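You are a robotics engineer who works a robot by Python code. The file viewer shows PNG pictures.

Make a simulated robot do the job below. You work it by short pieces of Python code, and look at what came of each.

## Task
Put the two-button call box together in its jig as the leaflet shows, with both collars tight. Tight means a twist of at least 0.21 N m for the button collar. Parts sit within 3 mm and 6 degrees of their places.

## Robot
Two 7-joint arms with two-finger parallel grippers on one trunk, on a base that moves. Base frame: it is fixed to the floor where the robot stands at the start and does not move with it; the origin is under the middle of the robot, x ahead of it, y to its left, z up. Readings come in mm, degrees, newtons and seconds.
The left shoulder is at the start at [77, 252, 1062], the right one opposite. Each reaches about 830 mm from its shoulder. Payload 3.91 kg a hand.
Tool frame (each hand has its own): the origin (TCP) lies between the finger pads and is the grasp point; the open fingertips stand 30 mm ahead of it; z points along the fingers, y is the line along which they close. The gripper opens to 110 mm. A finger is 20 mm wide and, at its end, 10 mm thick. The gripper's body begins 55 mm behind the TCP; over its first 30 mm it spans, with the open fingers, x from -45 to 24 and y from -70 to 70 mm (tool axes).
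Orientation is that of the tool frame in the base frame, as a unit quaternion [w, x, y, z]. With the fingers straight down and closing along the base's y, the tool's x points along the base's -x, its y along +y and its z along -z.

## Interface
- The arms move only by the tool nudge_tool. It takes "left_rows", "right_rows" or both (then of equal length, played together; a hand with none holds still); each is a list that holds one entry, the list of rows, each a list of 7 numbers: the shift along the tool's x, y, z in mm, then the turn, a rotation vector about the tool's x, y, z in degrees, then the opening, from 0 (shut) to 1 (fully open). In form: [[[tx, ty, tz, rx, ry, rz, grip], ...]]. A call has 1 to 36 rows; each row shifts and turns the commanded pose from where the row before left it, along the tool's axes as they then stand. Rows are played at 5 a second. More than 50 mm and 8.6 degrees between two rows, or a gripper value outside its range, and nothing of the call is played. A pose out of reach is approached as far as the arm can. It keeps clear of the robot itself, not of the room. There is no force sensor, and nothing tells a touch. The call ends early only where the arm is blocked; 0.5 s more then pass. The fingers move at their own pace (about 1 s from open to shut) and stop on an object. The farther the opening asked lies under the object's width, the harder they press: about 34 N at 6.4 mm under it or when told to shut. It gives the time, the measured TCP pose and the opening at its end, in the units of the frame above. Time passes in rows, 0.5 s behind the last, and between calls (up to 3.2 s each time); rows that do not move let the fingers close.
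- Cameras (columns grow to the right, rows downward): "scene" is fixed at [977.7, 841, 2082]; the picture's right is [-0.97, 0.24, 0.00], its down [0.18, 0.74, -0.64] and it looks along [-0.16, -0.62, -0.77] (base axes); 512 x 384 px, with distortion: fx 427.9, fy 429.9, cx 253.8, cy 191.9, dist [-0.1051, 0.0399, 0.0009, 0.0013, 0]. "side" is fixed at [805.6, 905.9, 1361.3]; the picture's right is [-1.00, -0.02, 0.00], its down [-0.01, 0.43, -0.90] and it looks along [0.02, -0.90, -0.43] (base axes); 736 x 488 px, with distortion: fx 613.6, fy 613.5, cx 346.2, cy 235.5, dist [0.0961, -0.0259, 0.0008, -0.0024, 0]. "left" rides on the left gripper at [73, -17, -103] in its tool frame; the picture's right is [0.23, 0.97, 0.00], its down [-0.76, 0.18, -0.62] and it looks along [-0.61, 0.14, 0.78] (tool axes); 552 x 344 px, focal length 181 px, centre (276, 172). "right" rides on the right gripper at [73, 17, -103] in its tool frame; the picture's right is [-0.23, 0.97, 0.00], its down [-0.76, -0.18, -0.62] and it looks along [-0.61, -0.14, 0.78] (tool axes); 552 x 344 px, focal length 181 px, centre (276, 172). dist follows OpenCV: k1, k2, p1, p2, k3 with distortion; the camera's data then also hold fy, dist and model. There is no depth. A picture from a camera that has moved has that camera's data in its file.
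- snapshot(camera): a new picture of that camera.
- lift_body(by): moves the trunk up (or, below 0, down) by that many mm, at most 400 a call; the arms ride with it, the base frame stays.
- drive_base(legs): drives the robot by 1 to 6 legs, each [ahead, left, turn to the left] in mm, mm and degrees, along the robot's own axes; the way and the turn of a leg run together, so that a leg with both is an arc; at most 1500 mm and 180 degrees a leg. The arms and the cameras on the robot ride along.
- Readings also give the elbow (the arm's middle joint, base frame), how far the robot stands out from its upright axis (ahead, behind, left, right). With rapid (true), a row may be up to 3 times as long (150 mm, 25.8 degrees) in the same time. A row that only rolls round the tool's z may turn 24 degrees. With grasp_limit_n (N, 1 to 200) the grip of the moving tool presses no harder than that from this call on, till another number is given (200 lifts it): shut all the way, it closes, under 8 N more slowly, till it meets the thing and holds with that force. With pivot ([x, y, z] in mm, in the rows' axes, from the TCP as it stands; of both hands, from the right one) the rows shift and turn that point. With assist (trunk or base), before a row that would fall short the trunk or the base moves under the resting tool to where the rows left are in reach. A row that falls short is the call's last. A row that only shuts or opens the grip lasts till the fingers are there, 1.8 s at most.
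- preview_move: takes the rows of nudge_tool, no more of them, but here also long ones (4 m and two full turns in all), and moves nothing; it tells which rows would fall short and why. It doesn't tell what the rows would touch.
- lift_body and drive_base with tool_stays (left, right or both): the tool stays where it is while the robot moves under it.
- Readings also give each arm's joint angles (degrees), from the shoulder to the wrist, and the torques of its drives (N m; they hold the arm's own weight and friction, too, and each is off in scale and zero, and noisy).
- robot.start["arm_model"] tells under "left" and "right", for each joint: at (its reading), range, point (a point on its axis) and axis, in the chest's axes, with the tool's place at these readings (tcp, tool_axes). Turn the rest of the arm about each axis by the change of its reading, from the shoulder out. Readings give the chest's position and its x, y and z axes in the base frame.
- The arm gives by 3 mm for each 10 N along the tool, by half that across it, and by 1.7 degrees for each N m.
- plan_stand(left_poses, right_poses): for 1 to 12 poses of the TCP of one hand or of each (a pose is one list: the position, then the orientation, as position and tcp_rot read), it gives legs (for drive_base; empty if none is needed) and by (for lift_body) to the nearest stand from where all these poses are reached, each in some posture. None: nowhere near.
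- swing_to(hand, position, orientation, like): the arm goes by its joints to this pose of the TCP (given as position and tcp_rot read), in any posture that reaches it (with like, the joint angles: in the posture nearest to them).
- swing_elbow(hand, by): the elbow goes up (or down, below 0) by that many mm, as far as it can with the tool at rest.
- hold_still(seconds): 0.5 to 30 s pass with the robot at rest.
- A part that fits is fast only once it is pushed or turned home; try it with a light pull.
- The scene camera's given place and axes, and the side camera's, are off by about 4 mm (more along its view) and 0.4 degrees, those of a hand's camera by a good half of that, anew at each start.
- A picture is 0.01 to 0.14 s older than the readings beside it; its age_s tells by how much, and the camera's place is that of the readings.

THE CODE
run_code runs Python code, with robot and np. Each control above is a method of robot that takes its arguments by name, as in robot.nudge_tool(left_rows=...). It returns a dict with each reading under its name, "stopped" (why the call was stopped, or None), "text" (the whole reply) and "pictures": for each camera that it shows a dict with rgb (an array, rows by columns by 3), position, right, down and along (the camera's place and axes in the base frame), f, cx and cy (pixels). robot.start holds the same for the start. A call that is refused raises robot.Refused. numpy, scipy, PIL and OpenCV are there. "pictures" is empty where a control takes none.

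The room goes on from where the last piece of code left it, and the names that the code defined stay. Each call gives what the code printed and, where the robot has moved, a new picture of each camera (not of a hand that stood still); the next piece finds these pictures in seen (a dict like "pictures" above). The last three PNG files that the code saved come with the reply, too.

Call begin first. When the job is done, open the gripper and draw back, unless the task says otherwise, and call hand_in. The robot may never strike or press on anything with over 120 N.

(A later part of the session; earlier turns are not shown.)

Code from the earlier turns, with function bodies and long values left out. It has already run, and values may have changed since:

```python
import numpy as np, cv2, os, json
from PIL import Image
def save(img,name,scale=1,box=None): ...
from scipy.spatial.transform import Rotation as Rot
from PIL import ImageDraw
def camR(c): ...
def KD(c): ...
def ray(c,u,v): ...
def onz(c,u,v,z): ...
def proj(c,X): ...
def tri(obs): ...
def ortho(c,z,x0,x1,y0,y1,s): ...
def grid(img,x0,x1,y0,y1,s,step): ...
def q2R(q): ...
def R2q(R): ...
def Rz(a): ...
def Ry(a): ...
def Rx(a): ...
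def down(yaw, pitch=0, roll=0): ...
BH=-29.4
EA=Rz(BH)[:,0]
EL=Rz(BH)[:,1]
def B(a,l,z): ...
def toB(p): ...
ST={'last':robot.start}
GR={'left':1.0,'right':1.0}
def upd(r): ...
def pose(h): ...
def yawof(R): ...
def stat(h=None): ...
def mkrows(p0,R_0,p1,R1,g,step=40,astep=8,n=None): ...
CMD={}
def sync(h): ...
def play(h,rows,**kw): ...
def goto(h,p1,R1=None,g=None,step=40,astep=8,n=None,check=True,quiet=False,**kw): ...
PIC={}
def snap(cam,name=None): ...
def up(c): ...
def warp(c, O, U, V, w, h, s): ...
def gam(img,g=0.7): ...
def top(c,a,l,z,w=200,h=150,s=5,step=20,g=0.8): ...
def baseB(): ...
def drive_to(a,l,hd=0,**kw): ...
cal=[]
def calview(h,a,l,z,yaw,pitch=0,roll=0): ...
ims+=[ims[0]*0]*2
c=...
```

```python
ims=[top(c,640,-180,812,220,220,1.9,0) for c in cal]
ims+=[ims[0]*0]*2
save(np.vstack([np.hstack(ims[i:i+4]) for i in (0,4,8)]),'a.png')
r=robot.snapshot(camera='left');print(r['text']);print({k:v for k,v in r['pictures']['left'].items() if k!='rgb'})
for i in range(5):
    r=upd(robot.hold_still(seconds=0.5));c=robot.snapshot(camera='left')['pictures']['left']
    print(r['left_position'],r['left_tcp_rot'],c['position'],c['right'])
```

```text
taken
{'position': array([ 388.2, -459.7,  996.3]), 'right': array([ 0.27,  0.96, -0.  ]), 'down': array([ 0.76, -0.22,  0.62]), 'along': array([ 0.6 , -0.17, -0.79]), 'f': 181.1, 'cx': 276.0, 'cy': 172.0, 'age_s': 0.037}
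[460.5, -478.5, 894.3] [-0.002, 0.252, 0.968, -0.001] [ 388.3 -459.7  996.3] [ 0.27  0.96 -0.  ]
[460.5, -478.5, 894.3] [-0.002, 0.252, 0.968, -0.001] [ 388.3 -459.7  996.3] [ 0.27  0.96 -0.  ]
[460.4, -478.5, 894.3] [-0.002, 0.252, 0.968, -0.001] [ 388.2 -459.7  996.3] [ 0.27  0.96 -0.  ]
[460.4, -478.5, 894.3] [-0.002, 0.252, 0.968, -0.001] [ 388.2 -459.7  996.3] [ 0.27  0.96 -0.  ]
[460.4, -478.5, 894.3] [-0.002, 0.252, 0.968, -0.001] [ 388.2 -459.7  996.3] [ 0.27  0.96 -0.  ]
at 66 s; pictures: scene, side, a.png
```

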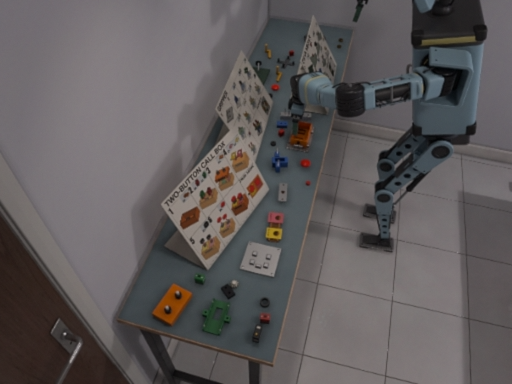

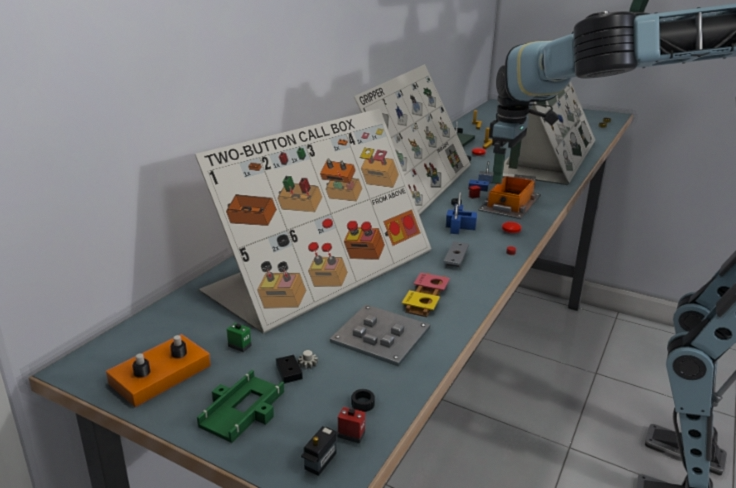

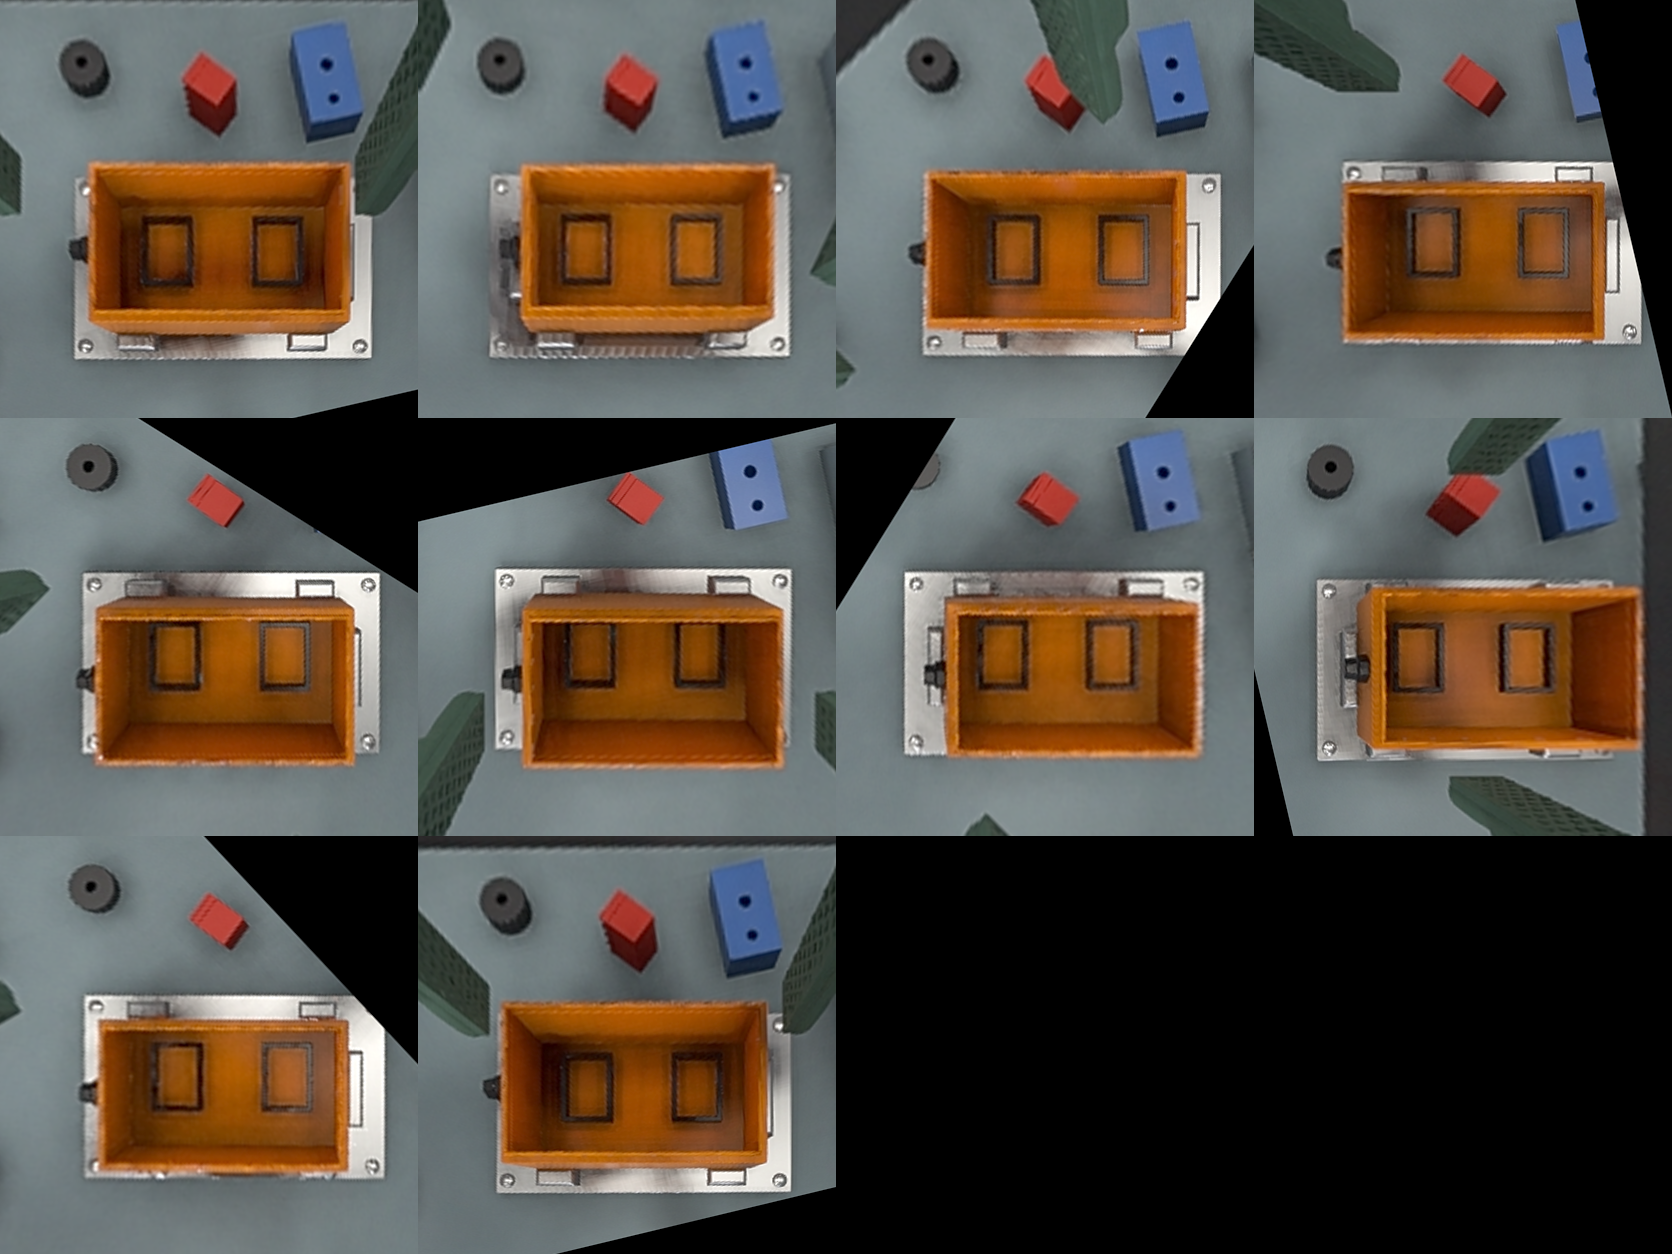

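```python
from scipy.optimize import least_squares
from scipy import ndimage as ndi
picks=[{'w':(81,62),'b1':(326,64),'b2':(334,98),'FL':(86,346),'FR':(359,346)},
{'w':(501,62),'b1':(745,63),'b2':(753,97),'FL':(502,346),'FR':(778,344),'BL':(501,188)},
{'w':(928,61),'b1':(1171,64),'b2':(1179,97),'FL':(934,343),'BR':(1209,186)},
{'BL':(1354,174),'FR':(1629,331)},
{'w':(88,466),'BL':(94,584),'BR':(368,584),'FR':(368,741)},
{'b1':(750,471),'b2':(758,505),'BL':(506,581),'BR':(780,581),'FL':(506,737)},
{'b1':(1163,472),'b2':(1170,506),'BL':(916,584),'BR':(1191,584),'FL':(916,743)},
{'w':(1330,467),'b1':(1580,472),'b2':(1588,506),'BL':(1329,591),'FL':(1329,748)},
{'w':(90,886),'BL':(96,1006),'FR':(372,1165)},
{'w':(503,900),'b1':(745,901),'b2':(752,935),'FL':(508,1180),'FR':(780,1180),'BR':(779,1025)}]
obs=[]
for i,pk in enumerate(picks):
    for k,(u,v) in pk.items():
        l=-70-(u+.5-418*(i%4))/1.9;a=750-(v+.5-418*(i//4))/1.9
        if k in('w','b1','b2'):
            for it in range(2):
                im=warp(cal[i],B(a,l,812),-EL,-EA,11,11,6).astype(float).sum(2)
                th=(im.min()+np.percentile(im,70))/2
                w=np.clip(th-im,0,None)>0;cy,cx=ndi.center_of_mass(w)
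                l+=5.5-(cx+.5)/6;a+=5.5-(cy+.5)/6
        obs.append((i,k,proj(cal[i],B(a,l,812))[0]))
cmds=[(615,-180,920,0),(600,-170,980,-25),(610,-170,930,45),(620,-170,930,90),(620,-170,930,135),(625,-180,920,180),(640,-180,980,225),(630,-160,900,270),(600,-180,1000,120),(635,-192,895,0)]
for c,(a,l,z,y) in zip(cal,cmds): c['cmd']=(B(a,l,z),down(BH+y))
def orthoR(M):
    U,_,Vt=np.linalg.svd(M);return U@Vt
MN={'left':(np.array([73,-17,-103.]),Rot.from_matrix([orthoR(c['tcp'][1].T@camR(c).T) for c in cal]).mean().as_matrix())}
def pj(pc,Rc,X,f=181.1):
    Y=(np.atleast_2d(X)-pc)@Rc;return Y[:,:2]/Y[:,2:]*f+[276,172]
names=sorted({k for _,k,_ in obs})
def basepose(c,mode):
    t,Rm=MN['left']
    if mode=='cam':
        Rc=orthoR(camR(c).T);R=Rc@Rm.T;return np.array(c['position'])-R@t,R
    return c[mode]
for mode in('cam','tcp','cmd'):
    bp=[basepose(c,mode) for c in cal]
    def res(x):
        t=MN['left'][0]+x[:3];Rm=Rot.from_rotvec(np.radians(x[3:6])).as_matrix()@MN['left'][1]
        X=dict(zip(names,x[8:].reshape(-1,3)));o=[]
        for i,k,uv in obs:
            p,R=bp[i];o.append(pj(p+R@t,R@Rm,B(*X[k]))[0]+x[6:8]-uv)
        return np.concatenate(o+[x[:3]/3*.4,x[3:6]/.3*.4,x[6:8]*.4/.5])
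    x0=np.concatenate([np.zeros(8)]+[toB(tri([(cal[i],*uv) for i,kk,uv in obs if kk==k])[0]) for k in names])
    s=least_squares(res,x0)
    print(mode,'rms',np.sqrt(np.mean(s.fun[:-8]**2)),'mount',s.x[:8]);print(dict(zip(names,s.x[8:].reshape(-1,3).round(1).tolist())))
```

```text
cam rms 0.5365032163901667 mount [-4.17 -2.33  0.74 -0.48  0.14  0.13  0.28 -0.3 ]
{'BL': [659.2, -114.6, 804.3], 'BR': [658.3, -264.5, 801.5], 'FL': [573.1, -114.3, 803.3], 'FR': [572.7, -263.8, 802.1], 'b1': [717.5, -243.7, 814.1], 'b2': [699.9, -247.4, 814.2], 'w': [722.2, -114.7, 811.7]}
tcp rms 0.39007247405764006 mount [-3.56 -3.05 -0.66 -0.3  -0.22  0.32 -1.03  0.13]
{'BL': [659.1, -113.0, 806.0], 'BR': [658.1, -262.6, 805.4], 'FL': [573.2, -112.7, 806.3], 'FR': [572.7, -262.3, 806.4], 'b1': [716.9, -241.6, 818.0], 'b2': [699.3, -245.3, 818.0], 'w': [722.4, -113.5, 814.3]}
cmd rms 0.37180733763769297 mount [-2.06 -2.39  0.   -0.25 -0.42  0.13 -0.47 -0.15]
{'BL': [657.8, -113.2, 806.1], 'BR': [657.5, -263.4, 805.6], 'FL': [571.5, -113.2, 806.2], 'FR': [571.5, -263.0, 805.5], 'b1': [716.9, -242.5, 817.7], 'b2': [699.2, -246.2, 817.7], 'w': [721.0, -113.5, 814.8]}
at 66 s; pictures: none, as the robot has not moved
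```

```python
MT={'left':[MN['left'][0]+[-2.5,-2.5,0],Rot.from_rotvec(np.radians([-.25,-.35,.2])).as_matrix()@MN['left'][1]]}
PP=np.array([-0.5,-0.5])  # pixel-centre convention
def campose(c,mt=None,ps=None):
    t,Rm=mt or MT[c['h']];p,R=ps or c['use']
    return p+R@t,R@Rm
def pjc(cp,X): return pj(cp[0],cp[1],X)+PP
def fix(c):
    pc,Rc=campose(c);d=dict(c);d.update(position=pc,right=Rc[:,0],down=Rc[:,1],along=Rc[:,2],cx=276+PP[0],cy=172+PP[1]);return d
for c in cal:
    c['use']=((c['cmd'][0]+B(1.1,.7,-1)+c['tcp'][0])/2,Rot.from_matrix([c['cmd'][1],c['tcp'][1]]).mean().as_matrix())
def chan(c,kind):
    I=np.asarray(c['rgb']).astype(np.float32)
    if kind=='rgb':return I
    if kind=='lum':return I.mean(2,keepdims=True)
    if kind=='or':return (I[...,0]-I[...,2])[...,None]
    if kind=='R':return I[...,:1]
    if kind=='G':return I[...,1:2]
    if kind=='rg':return (I[...,0]-I[...,1])[...,None]
def edgefind(I,uv,nn,rng=2.5,sign=0):
    ts=np.arange(-rng-1,rng+1.01,.25);tt=np.stack([-nn[:,1],nn[:,0]],1)
    prof=0
    for k in(-1,0,1):
        Q=uv[:,None,:]+ts[None,:,None]*nn[:,None,:]+k*tt[:,None,:]
        v=cv2.remap(I,Q[...,0].astype(np.float32),Q[...,1].astype(np.float32),cv2.INTER_CUBIC)
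        prof=prof+v.reshape(len(uv),len(ts),-1)/3
    g=prof[:,4:]-prof[:,:-4];tg=ts[2:-2]
    m=np.linalg.norm(g,axis=2) if sign==0 else np.clip(sign*g.mean(2),0,None)
    m=ndi.gaussian_filter1d(m,1,axis=1)
    j=np.clip(np.argmax(m*np.exp(-tg**2/(2*(1.3*rng)**2)),1),1,len(tg)-2);i=np.arange(len(uv))
    for _ in range(3):
        j=np.clip(j+(m[i,j+1]>m[i,j])*1-(m[i,j-1]>m[i,j])*1,1,len(tg)-2)
    den=m[i,j-1]-2*m[i,j]+m[i,j+1]
    off=tg[j]+.25*np.clip(.5*(m[i,j-1]-m[i,j+1])/np.where(den<0,den,-1e9),-1,1)
    ok=(np.abs(off)<rng)&(uv[:,0]>3)&(uv[:,0]<548)&(uv[:,1]>3)&(uv[:,1]<340)
    return off,m[i,j]*ok
def rect_edges(ca,cl,da,dl,yaw,z,n=14,trim=.12):
    # 4 sides in bench axes: list of (points world, outward normal world)
    Rr=Rz(BH+yaw);C=B(ca,cl,z);out=[];t=np.linspace(-1+trim,1-trim,n)
    for sx,sy in((1,0),(-1,0),(0,1),(0,-1)):
        loc=np.stack([sx*da/2+abs(sy)*t*da/2,sy*dl/2+abs(sx)*t*dl/2,0*t],1)
        out.append((C+loc@Rr.T,Rr@np.array([sx,sy,0.])))
    return out
def hit_box(o,X,ca,cl,da,dl,yaw,z0,z1):
    Rr=Rz(BH+yaw);C=B(ca,cl,(z0+z1)/2);h=np.array([da,dl,z1-z0])/2
    oo=(o-C)@Rr;d=(X-o)@Rr
    t1=(-h-oo)/d;t2=(h-oo)/d
    tn=np.minimum(t1,t2).max(1);tf=np.maximum(t1,t2).min(1)
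    return (tn<tf)&(tn<.995)
def show_overlay(c,lines,box,scale=5,g=.75,flip=True):
    I=gam(c['rgb'],g)[box[1]:box[3],box[0]:box[2]]
    I=np.ascontiguousarray(cv2.resize(I,None,fx=scale,fy=scale,interpolation=cv2.INTER_CUBIC))
    for L in lines:
        for u,v in L: cv2.circle(I,(int((u-box[0]+.5)*scale),int((v-box[1]+.5)*scale)),1,(0,255,255),-1)
    return np.ascontiguousarray(I[::-1,::-1]) if flip else I
ims=[top(fix(cal[i]),615,-188,z,170,110,4.8,10) for i,z in((9,845),(5,845),(3,845),(7,845),(9,815),(3,815))]
save(np.vstack([np.hstack(ims[i:i+2]) for i in (0,2,4)]),'a.png')
```

```text
at 66 s; pictures: a.png
```

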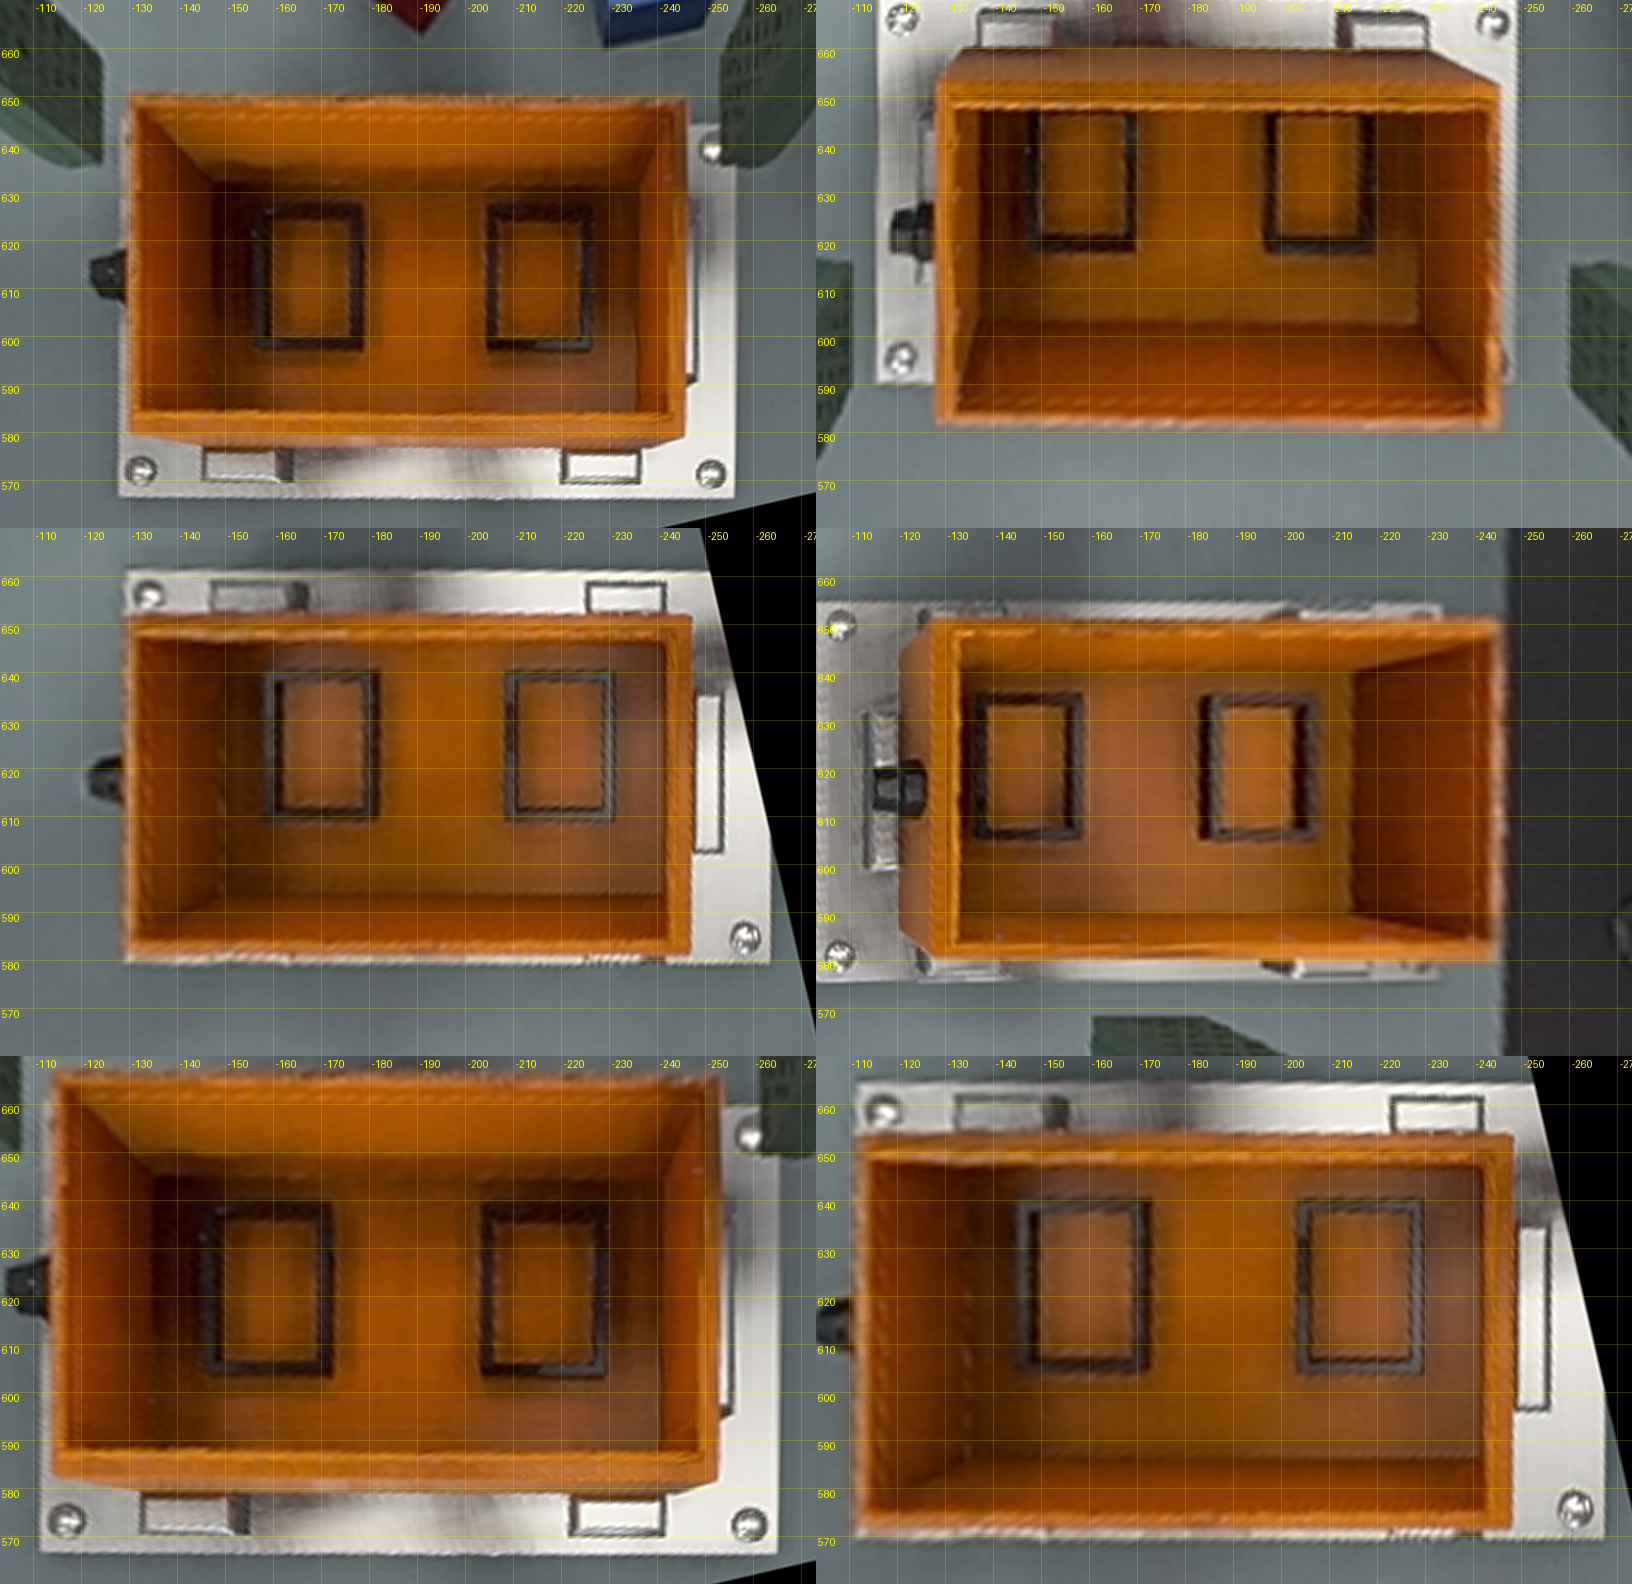

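```python
def fingermask(c,X,cp,op=110):
    # True where the ray from the camera to X passes a finger or the gripper body
    p,R=c['use'];o=(cp[0]-p)@R;d=(X-cp[0])@R;hit=np.zeros(len(X),bool)
    op=c.get('op',op)
    for lo,hi in(((-12,op/2-2,-60),(12,op/2+17,32)),((-12,-op/2-17,-60),(12,-op/2+2,32)),((-50,-75,-200),(26,75,-53))):
        t1=(np.array(lo)-o)/d;t2=(np.array(hi)-o)/d
        tn=np.minimum(t1,t2).max(1);tf=np.maximum(t1,t2).min(1);hit|=(tn<tf)&(tn<1)&(tf>0)
    return hit
G0=dict(a=615.5,l=-187.3,yaw=0,da=70,dl=116,zr=844,jda=98,jdl=162,zj=804.5,ja=0,jl=0,sa=6,sp=57,sda=36,sdl=26,zs=814,zf=808.5,sw=2.5)
def boxmodel(g,camp):
    # list of (points, outward normal, channel, sign, tag); which edge is seen depends on camera place camp
    out=[];Rr=Rz(g['yaw'])
    for (X,n) in rect_edges(g['a']+g['ja'],g['l']+g['jl'],g['jda'],g['jdl'],g['yaw'],g['zj'],24,.05):
        out.append((X,n,'lum',-1,'jig'))
    for (X,n) in rect_edges(g['a'],g['l'],g['da'],g['dl'],g['yaw'],g['zr'],20,.06):
        if (camp-X[0])@n<-3: out.append((X,n,'or',-1,'rim'))
    for s in(1,-1):
        cc=np.array([g['a'],g['l'],0])+Rr@[g['sa'],s*g['sp']/2,0]
        T=rect_edges(cc[0],cc[1],g['sda'],g['sdl'],g['yaw'],g['zs'],6,.25);Bo=rect_edges(cc[0],cc[1],g['sda'],g['sdl'],g['yaw'],g['zf'],6,.25)
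        Ti=rect_edges(cc[0],cc[1],g['sda']-2*g['sw'],g['sdl']-2*g['sw'],g['yaw'],g['zs'],6,.3);Bi=rect_edges(cc[0],cc[1],g['sda']-2*g['sw'],g['sdl']-2*g['sw'],g['yaw'],g['zf'],6,.3)
        for k in range(4):
            X,n=T[k];out.append((X if (camp-X[0])@n<0 else Bo[k][0],n,'or',1,'sock'))
            X,n=Ti[k];out.append((X if (camp-X[0])@n>0 else Bi[k][0],n,'or',-1,'sock'))
    return out
def boxvis(g,camp,X,tag):
    if tag=='jig': return ~hit_box(camp,X,g['a'],g['l'],g['da']+6,g['dl']+6,g['yaw'],g['zj'],g['zr']+3)&~hit_box(camp,X,g['a'],g['l']+66,18,20,0,815,838)
    if tag=='sock':
        Y=X+(camp-X)*((g['zr']-X[:,2])/(camp[2]-X[:,2]))[:,None];Y=(Y-B(g['a'],g['l'],0))@Rz(BH+g['yaw'])
        return (np.abs(Y[:,0])<g['da']/2-6)&(np.abs(Y[:,1])<g['dl']/2-6)
    return np.ones(len(X),bool)
def measure(c,cp,model,vis,rng,thr=10):
    M=[]
    for j,(X,n,ch,sg,tag) in enumerate(model):
        uv=pjc(cp,X)
        tang=np.gradient(X,axis=0);tv=pjc(cp,X+tang*.01)-uv;tv/=np.linalg.norm(tv,axis=1,keepdims=True)+1e-12
        nn=np.stack([-tv[:,1],tv[:,0]],1);nv=pjc(cp,X+n*.1)-uv;nn*=np.where((nn*nv).sum(1)<0,-1,1)[:,None]
        key='_'+ch
        if key not in c:c[key]=chan(c,ch)
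        off,st=edgefind(c[key],uv,nn,rng,sg)
        ok=(st>thr)&vis(X,tag)
        if 'use' in c: ok&=~fingermask(c,X,cp)
        M.append((ok,uv+nn*off[:,None],nn))
    return M
def dpose(ps,x): return ps[0]+x[:3],Rot.from_rotvec(np.radians(x[3:6])).as_matrix()@ps[1]
gk=list(G0);g=dict(G0);xm=np.zeros(6);xv=np.zeros((len(cal),6));X0=s.x[8:].copy()
def mount(xm,h='left'): return MN[h][0]+xm[:3],Rot.from_rotvec(np.radians(xm[3:6])).as_matrix()@MN[h][1]
xm[:]=[-2.5,-2.5,0,-.25,-.35,.2]
for it,rng in enumerate((2.5,2,1.5,1.5)):
    cps=[campose(c,mount(xm),dpose(c['use'],xv[i])) for i,c in enumerate(cal)]
    Ms=[measure(c,cps[i],boxmodel(g,cps[i][0]),lambda X,t:boxvis(g,cps[i][0],X,t),rng) for i,c in enumerate(cal)]
    def res(x):
        xm_=x[:6];g_=dict(zip(gk,x[6:6+len(gk)]));XX=dict(zip(names,x[6+len(gk):6+len(gk)+21].reshape(-1,3)));xv_=x[6+len(gk)+21:].reshape(-1,6);o=[]
        cc=[campose(c,mount(xm_),dpose(c['use'],xv_[i])) for i,c in enumerate(cal)]
        for i in range(len(cal)):
            for (X,*_),(ok,q,nn) in zip(boxmodel(g_,cps[i][0]),Ms[i]):
                r=((pjc(cc[i],X)-q)*nn).sum(1)[ok];o.append(np.sign(r)*np.sqrt(np.log1p((r/.35)**2))*.45)
        for i,k,uv in obs:o.append((pjc(cc[i],B(*XX[k]))[0]-uv)/(.2 if k in('w','b1','b2') else .5))
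        return np.concatenate(o+[xm_[:3]/2.5,xm_[3:]/.25,(xv_/[.45,.45,.6,.12,.12,.12]).ravel()])
    x=np.concatenate([xm,[g[k] for k in gk],X0,xv.ravel()])
    so=least_squares(res,x,max_nfev=8);x=so.x
    xm=x[:6];g=dict(zip(gk,x[6:6+len(gk)]));X0=x[6+len(gk):6+len(gk)+21];xv=x[6+len(gk)+21:].reshape(-1,6)
    print(it,so.cost,len(so.fun),xm,{k:round(float(v),2) for k,v in g.items()})
print(xv);print(np.sqrt(np.diag(np.linalg.inv(so.jac.T@so.jac)))[:6+len(gk)])
```

```text
0 57.756768881324376 2119 [-3.13 -1.67  0.07 -0.01 -0.1   0.03] {'a': 615.82, 'l': -187.36, 'yaw': 0.06, 'da': 72.02, 'dl': 119.13, 'zr': 841.62, 'jda': 99.16, 'jdl': 162.84, 'zj': 804.4, 'ja': -0.03, 'jl': -0.06, 'sa': 6.17, 'sp': 58.06, 'sda': 36.71, 'sdl': 26.88, 'zs': 814.39, 'zf': 810.32, 'sw': 3.01}
1 57.00619243128976 2142 [-3.23 -1.69  0.06 -0.02 -0.08  0.03] {'a': 615.84, 'l': -187.36, 'yaw': 0.05, 'da': 72.08, 'dl': 119.19, 'zr': 841.57, 'jda': 99.12, 'jdl': 162.75, 'zj': 804.54, 'ja': -0.05, 'jl': -0.05, 'sa': 6.14, 'sp': 58.03, 'sda': 36.68, 'sdl': 26.85, 'zs': 814.52, 'zf': 810.44, 'sw': 3.01}
2 55.8325370841726 2140 [-3.22 -1.69  0.06 -0.02 -0.08  0.03] {'a': 615.84, 'l': -187.36, 'yaw': 0.05, 'da': 72.07, 'dl': 119.19, 'zr': 841.57, 'jda': 99.12, 'jdl': 162.75, 'zj': 804.54, 'ja': -0.05, 'jl': -0.05, 'sa': 6.15, 'sp': 58.03, 'sda': 36.68, 'sdl': 26.85, 'zs': 814.53, 'zf': 810.44, 'sw': 3.01}
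3 55.9251815280337 2141 [-3.23 -1.69  0.06 -0.02 -0.08  0.03] {'a': 615.84, 'l': -187.36, 'yaw': 0.05, 'da': 72.07, 'dl': 119.2, 'zr': 841.56, 'jda': 99.12, 'jdl': 162.75, 'zj': 804.54, 'ja': -0.05, 'jl': -0.05, 'sa': 6.15, 'sp': 58.03, 'sda': 36.68, 'sdl': 26.85, 'zs': 814.52, 'zf': 810.43, 'sw': 3.01}
[[-0.12 -0.    0.08 -0.02  0.   -0.05]
 [ 0.29  0.17 -0.06  0.08 -0.11 -0.07]
 [-0.04 -0.33 -0.07 -0.07  0.   -0.07]
 [ 0.11  0.22 -0.26 -0.03 -0.01 -0.03]
 [ 0.11 -0.02 -0.14 -0.   -0.01 -0.05]
 [-0.08  0.07 -0.35  0.05  0.01  0.08]
 [ 0.03 -0.09 -0.59 -0.03 -0.02  0.  ]
 [ 0.    0.27  0.04  0.01  0.05  0.02]
 [-0.37  0.03  0.58  0.02  0.06  0.04]
 [ 0.07 -0.31  0.77 -0.01  0.02  0.11]]
[0.54 0.44 2.5  0.08 0.09 0.23 0.19 0.18 0.24 0.46 0.67 2.74 0.56 0.89 2.83 0.1  0.07 0.1  0.33 0.26 0.21 2.8  2.82 0.12]
at 66 s; pictures: none, as the robot has not moved
```

```python
BOX=dict(g);XM=xm.copy();MT['left']=mount(xm)
def grip(h,mm,wait=1,**kw):
    g=float(np.clip(mm/110,0,1));r=play(h,[[0,0,0,0,0,0,g]]*wait,**kw);GR[h]=g;print(h,'opening',r[h+'_opening']);return r
goto('left',B(540,-100,930),down(BH))
fing=[]
for mm in(110,60,25,0):
    grip('left',mm);upd(robot.hold_still(seconds=.6));c=snap('left');c['op']=ST['last']['left_opening'];fing.append(c)
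def toolview(c,h,O,U,V,w,hh,s):
    t,Rm=MT[h];d=dict(c);d.update(position=t,right=Rm[:,0],down=Rm[:,1],along=Rm[:,2],cx=276+PP[0],cy=172+PP[1])
    return warp(d,O,U,V,w,hh,s)
ims=[]
for c in fing:
    im=Image.fromarray(gam(toolview(c,'left',[10,0,10],[0,-1,0],[0,0,1],150,60,6),.6));d=ImageDraw.Draw(im,'RGBA')
    for y in(c['op']/2,-c['op']/2,c['op']/2+10,-c['op']/2-10): d.line([((75-y)*6,0),((75-y)*6,360)],fill=(255,255,0,140))
    for z in(0,30): d.line([(0,(z+20)*6),(900,(z+20)*6)],fill=(255,255,0,140))
    ims.append(np.array(im))
save(np.vstack(ims),'a.png')
ims=[]
for c in fing[:2]:
  row=[]
  for sg in(1,-1):
    im=Image.fromarray(gam(toolview(c,'left',[0,sg*c['op']/2,10],[1,0,0],[0,0,1],50,60,9),.5));d=ImageDraw.Draw(im,'RGBA')
    for x in(10,-10,0): d.line([((25+x)*9,0),((25+x)*9,540)],fill=(255,255,0,140))
    for z in(0,30): d.line([(0,(z+20)*9),(900,(z+20)*9)],fill=(255,255,0,140))
    row.append(np.array(im))
  ims.append(np.hstack(row))
save(np.vstack(ims),'b.png')
```

```text
left at [ 422.5 -352.   929.4] err [ 1.13  0.21 -0.6 ] rot err [-0.08  0.14  0.22] open 110.2
left opening 110.2
left opening 59.9
left opening 25.0
left opening 0.1
at 72 s; pictures: scene, left, side, a.png, b.png
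```

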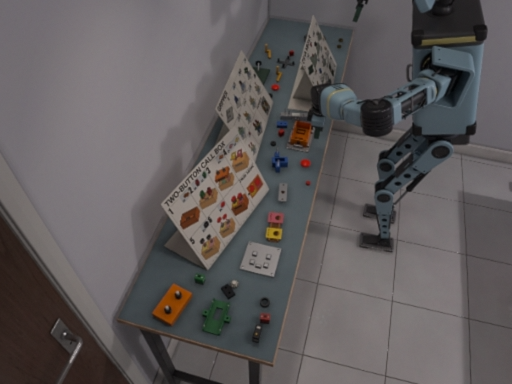

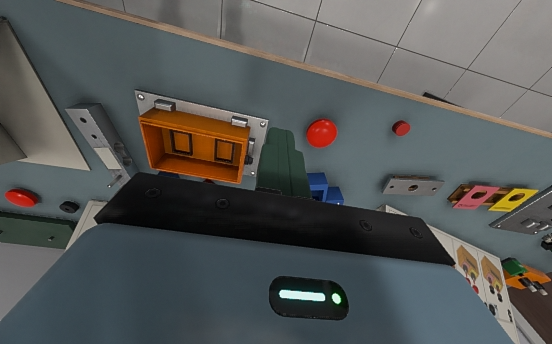

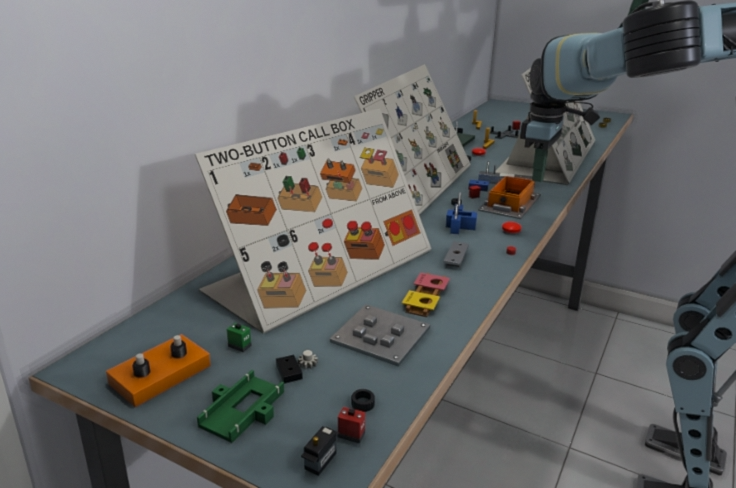

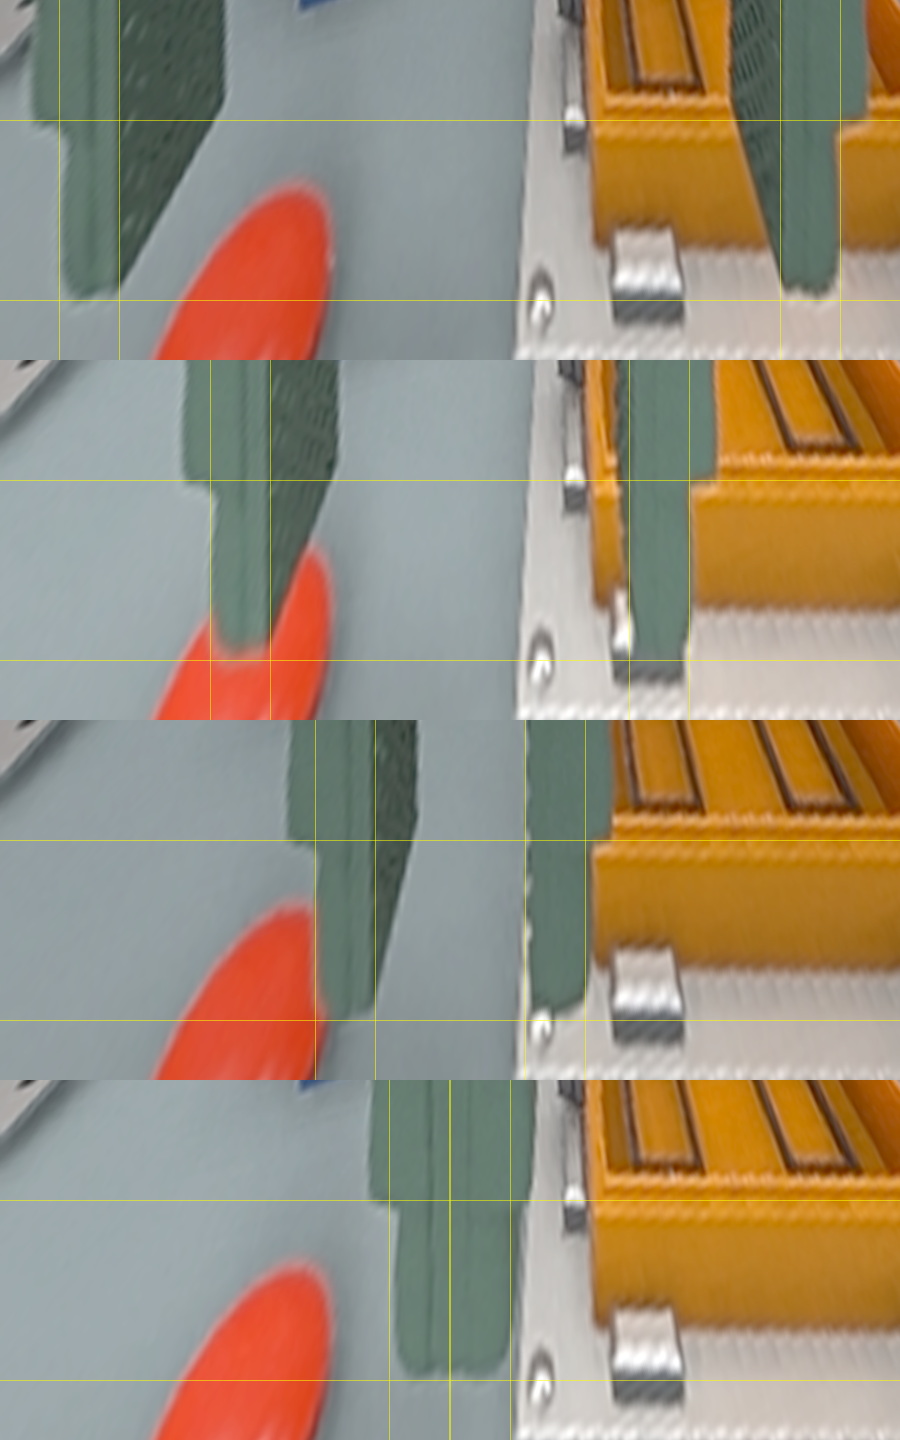

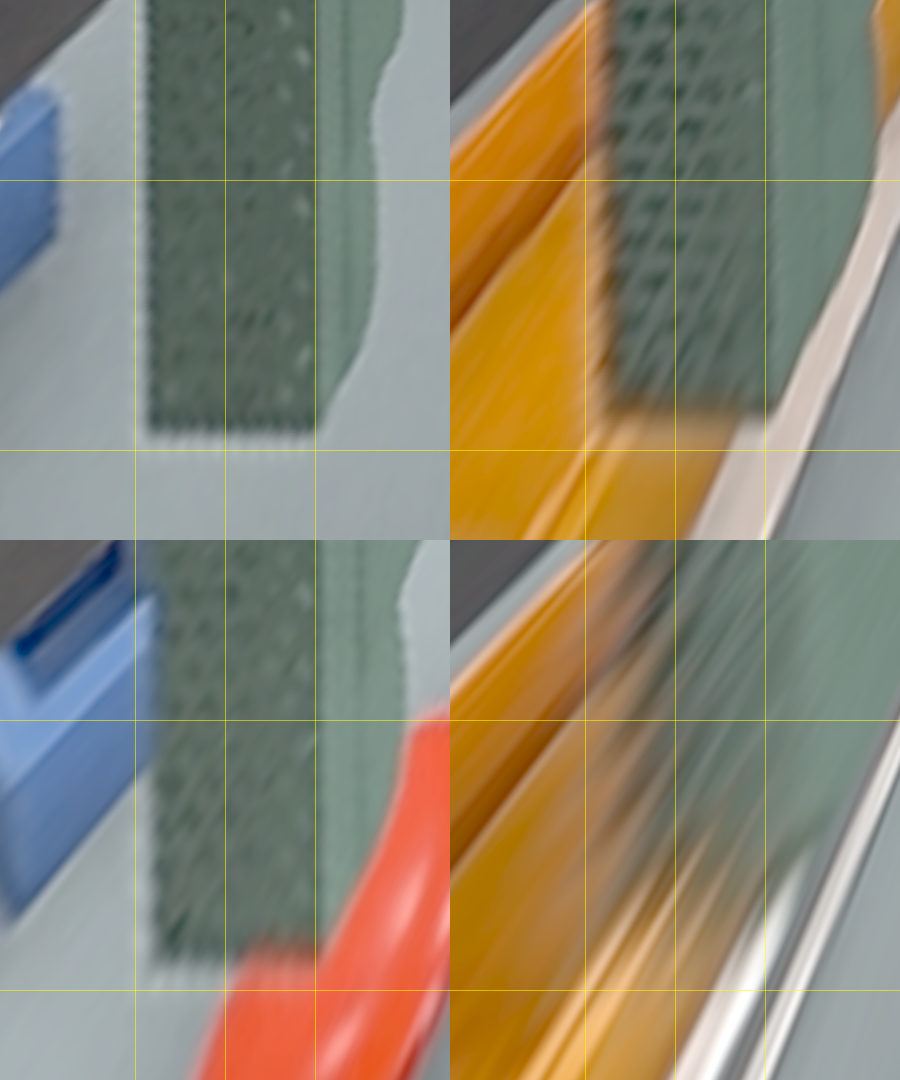

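```python
XM[2]+=0.6;MT['left']=mount(XM)
for k in('zr','zj','zs','zf'):BOX[k]-=0.6
OFF={'left':[],'right':[]}   # measured minus commanded, since last sync
def note_off(h):
    p,R=pose(h);OFF[h].append((p-CMD[h][0],Rot.from_matrix(R@CMD[h][1].T).as_rotvec()))
def meanoff(h,n=8):
    if not OFF[h]: return np.zeros(3),np.zeros(3)
    return np.mean([o[0] for o in OFF[h][-n:]],0),np.mean([o[1] for o in OFF[h][-n:]],0)
_sync=sync
def sync(h): CMD[h]=pose(h);OFF[h]=[(np.zeros(3),np.zeros(3))]
def rebase(h):
    # fold the mean offset into the tracked command
    dp,dr=meanoff(h);CMD[h]=(CMD[h][0]+dp,Rot.from_rotvec(dr).as_matrix()@CMD[h][1]);OFF[h]=[(o[0]-dp,o[1]-dr) for o in OFF[h]]
def mv(h,a,l,z,yaw=None,pitch=0,roll=0,free=True,**kw):
    R=None if yaw is None else down(BH+yaw,pitch,roll)
    r=goto(h,B(a,l,z),R,quiet=True,**kw);p,R=pose(h);e=toB(p-CMD[h][0]);er=toB(np.degrees(Rot.from_matrix(R@CMD[h][1].T).as_rotvec()))
    print(h,'at',toB(p),'err',e,'rot',er,'open',r[h+'_opening'],'q7',r[h+'_joint angles'][6])
    if free: note_off(h);rebase(h)
    return r
def look(h,name=None,free=True,wait=.6):
    if wait: upd(robot.hold_still(seconds=wait))
    c=snap(h);c['h']=h;c['op']=ST['last'][h+'_opening'];c['cmd']=CMD[h]
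    if free: c['use']=((CMD[h][0]+c['tcp'][0])/2,Rot.from_matrix([CMD[h][1],c['tcp'][1]]).mean().as_matrix())
    else: c['use']=c['tcp']
    if name:PIC[name]=c
    return c
grip('left',110)
mv('left',520,-130,1180,0)
drive_to(180,380)
stat()
mv('left',640,640,1000,0)
c=look('left','L0');save(up(c),'a.png',3);save(top(fix(c),700,640,802,360,420,3.5),'b.png')
```

```text
left opening 110.3
left at [ 520.63 -129.73 1180.  ] err [0.63 0.27 0.  ] rot [-0.17  0.19  0.22] open 110.3 q7 -122.0
base (array([177.96, 373.92]), 0.1999999999999993)
left p [ 821.4  284.2 1180.1] B [ 576.1   650.83 1180.1 ] yaw -28.9 z [-0.  0. -1.] open 110.3 q [131.5, 57.2, -96.2, 114.3, -70.3, 98.6, -122.1] elbow [775.5, 585.6, 1312.2]
right p [ 536.5 -140.9 1199.7] B [ 536.57  140.62 1199.7 ] yaw -29.5 z [ 0.15 -0.08 -0.98] open 109.8 q [128.2, 57.1, -83.2, 128.1, -73.3, 99.4, -106.7] elbow [279.5, -319.1, 1310.9]
t 83.5 base [338.6, 238.4, -29.2] trunk [-480.0, 35.0] out [453.0, 280.0, 585.0, 582.0]
left at [ 639.84  638.54 1000.  ] err [-0.16 -1.46  0.  ] rot [ 0.14 -0.08 -0.15] open 110.3 q7 -126.1
at 86 s; pictures: scene, right, left, side, a.png, b.png
```

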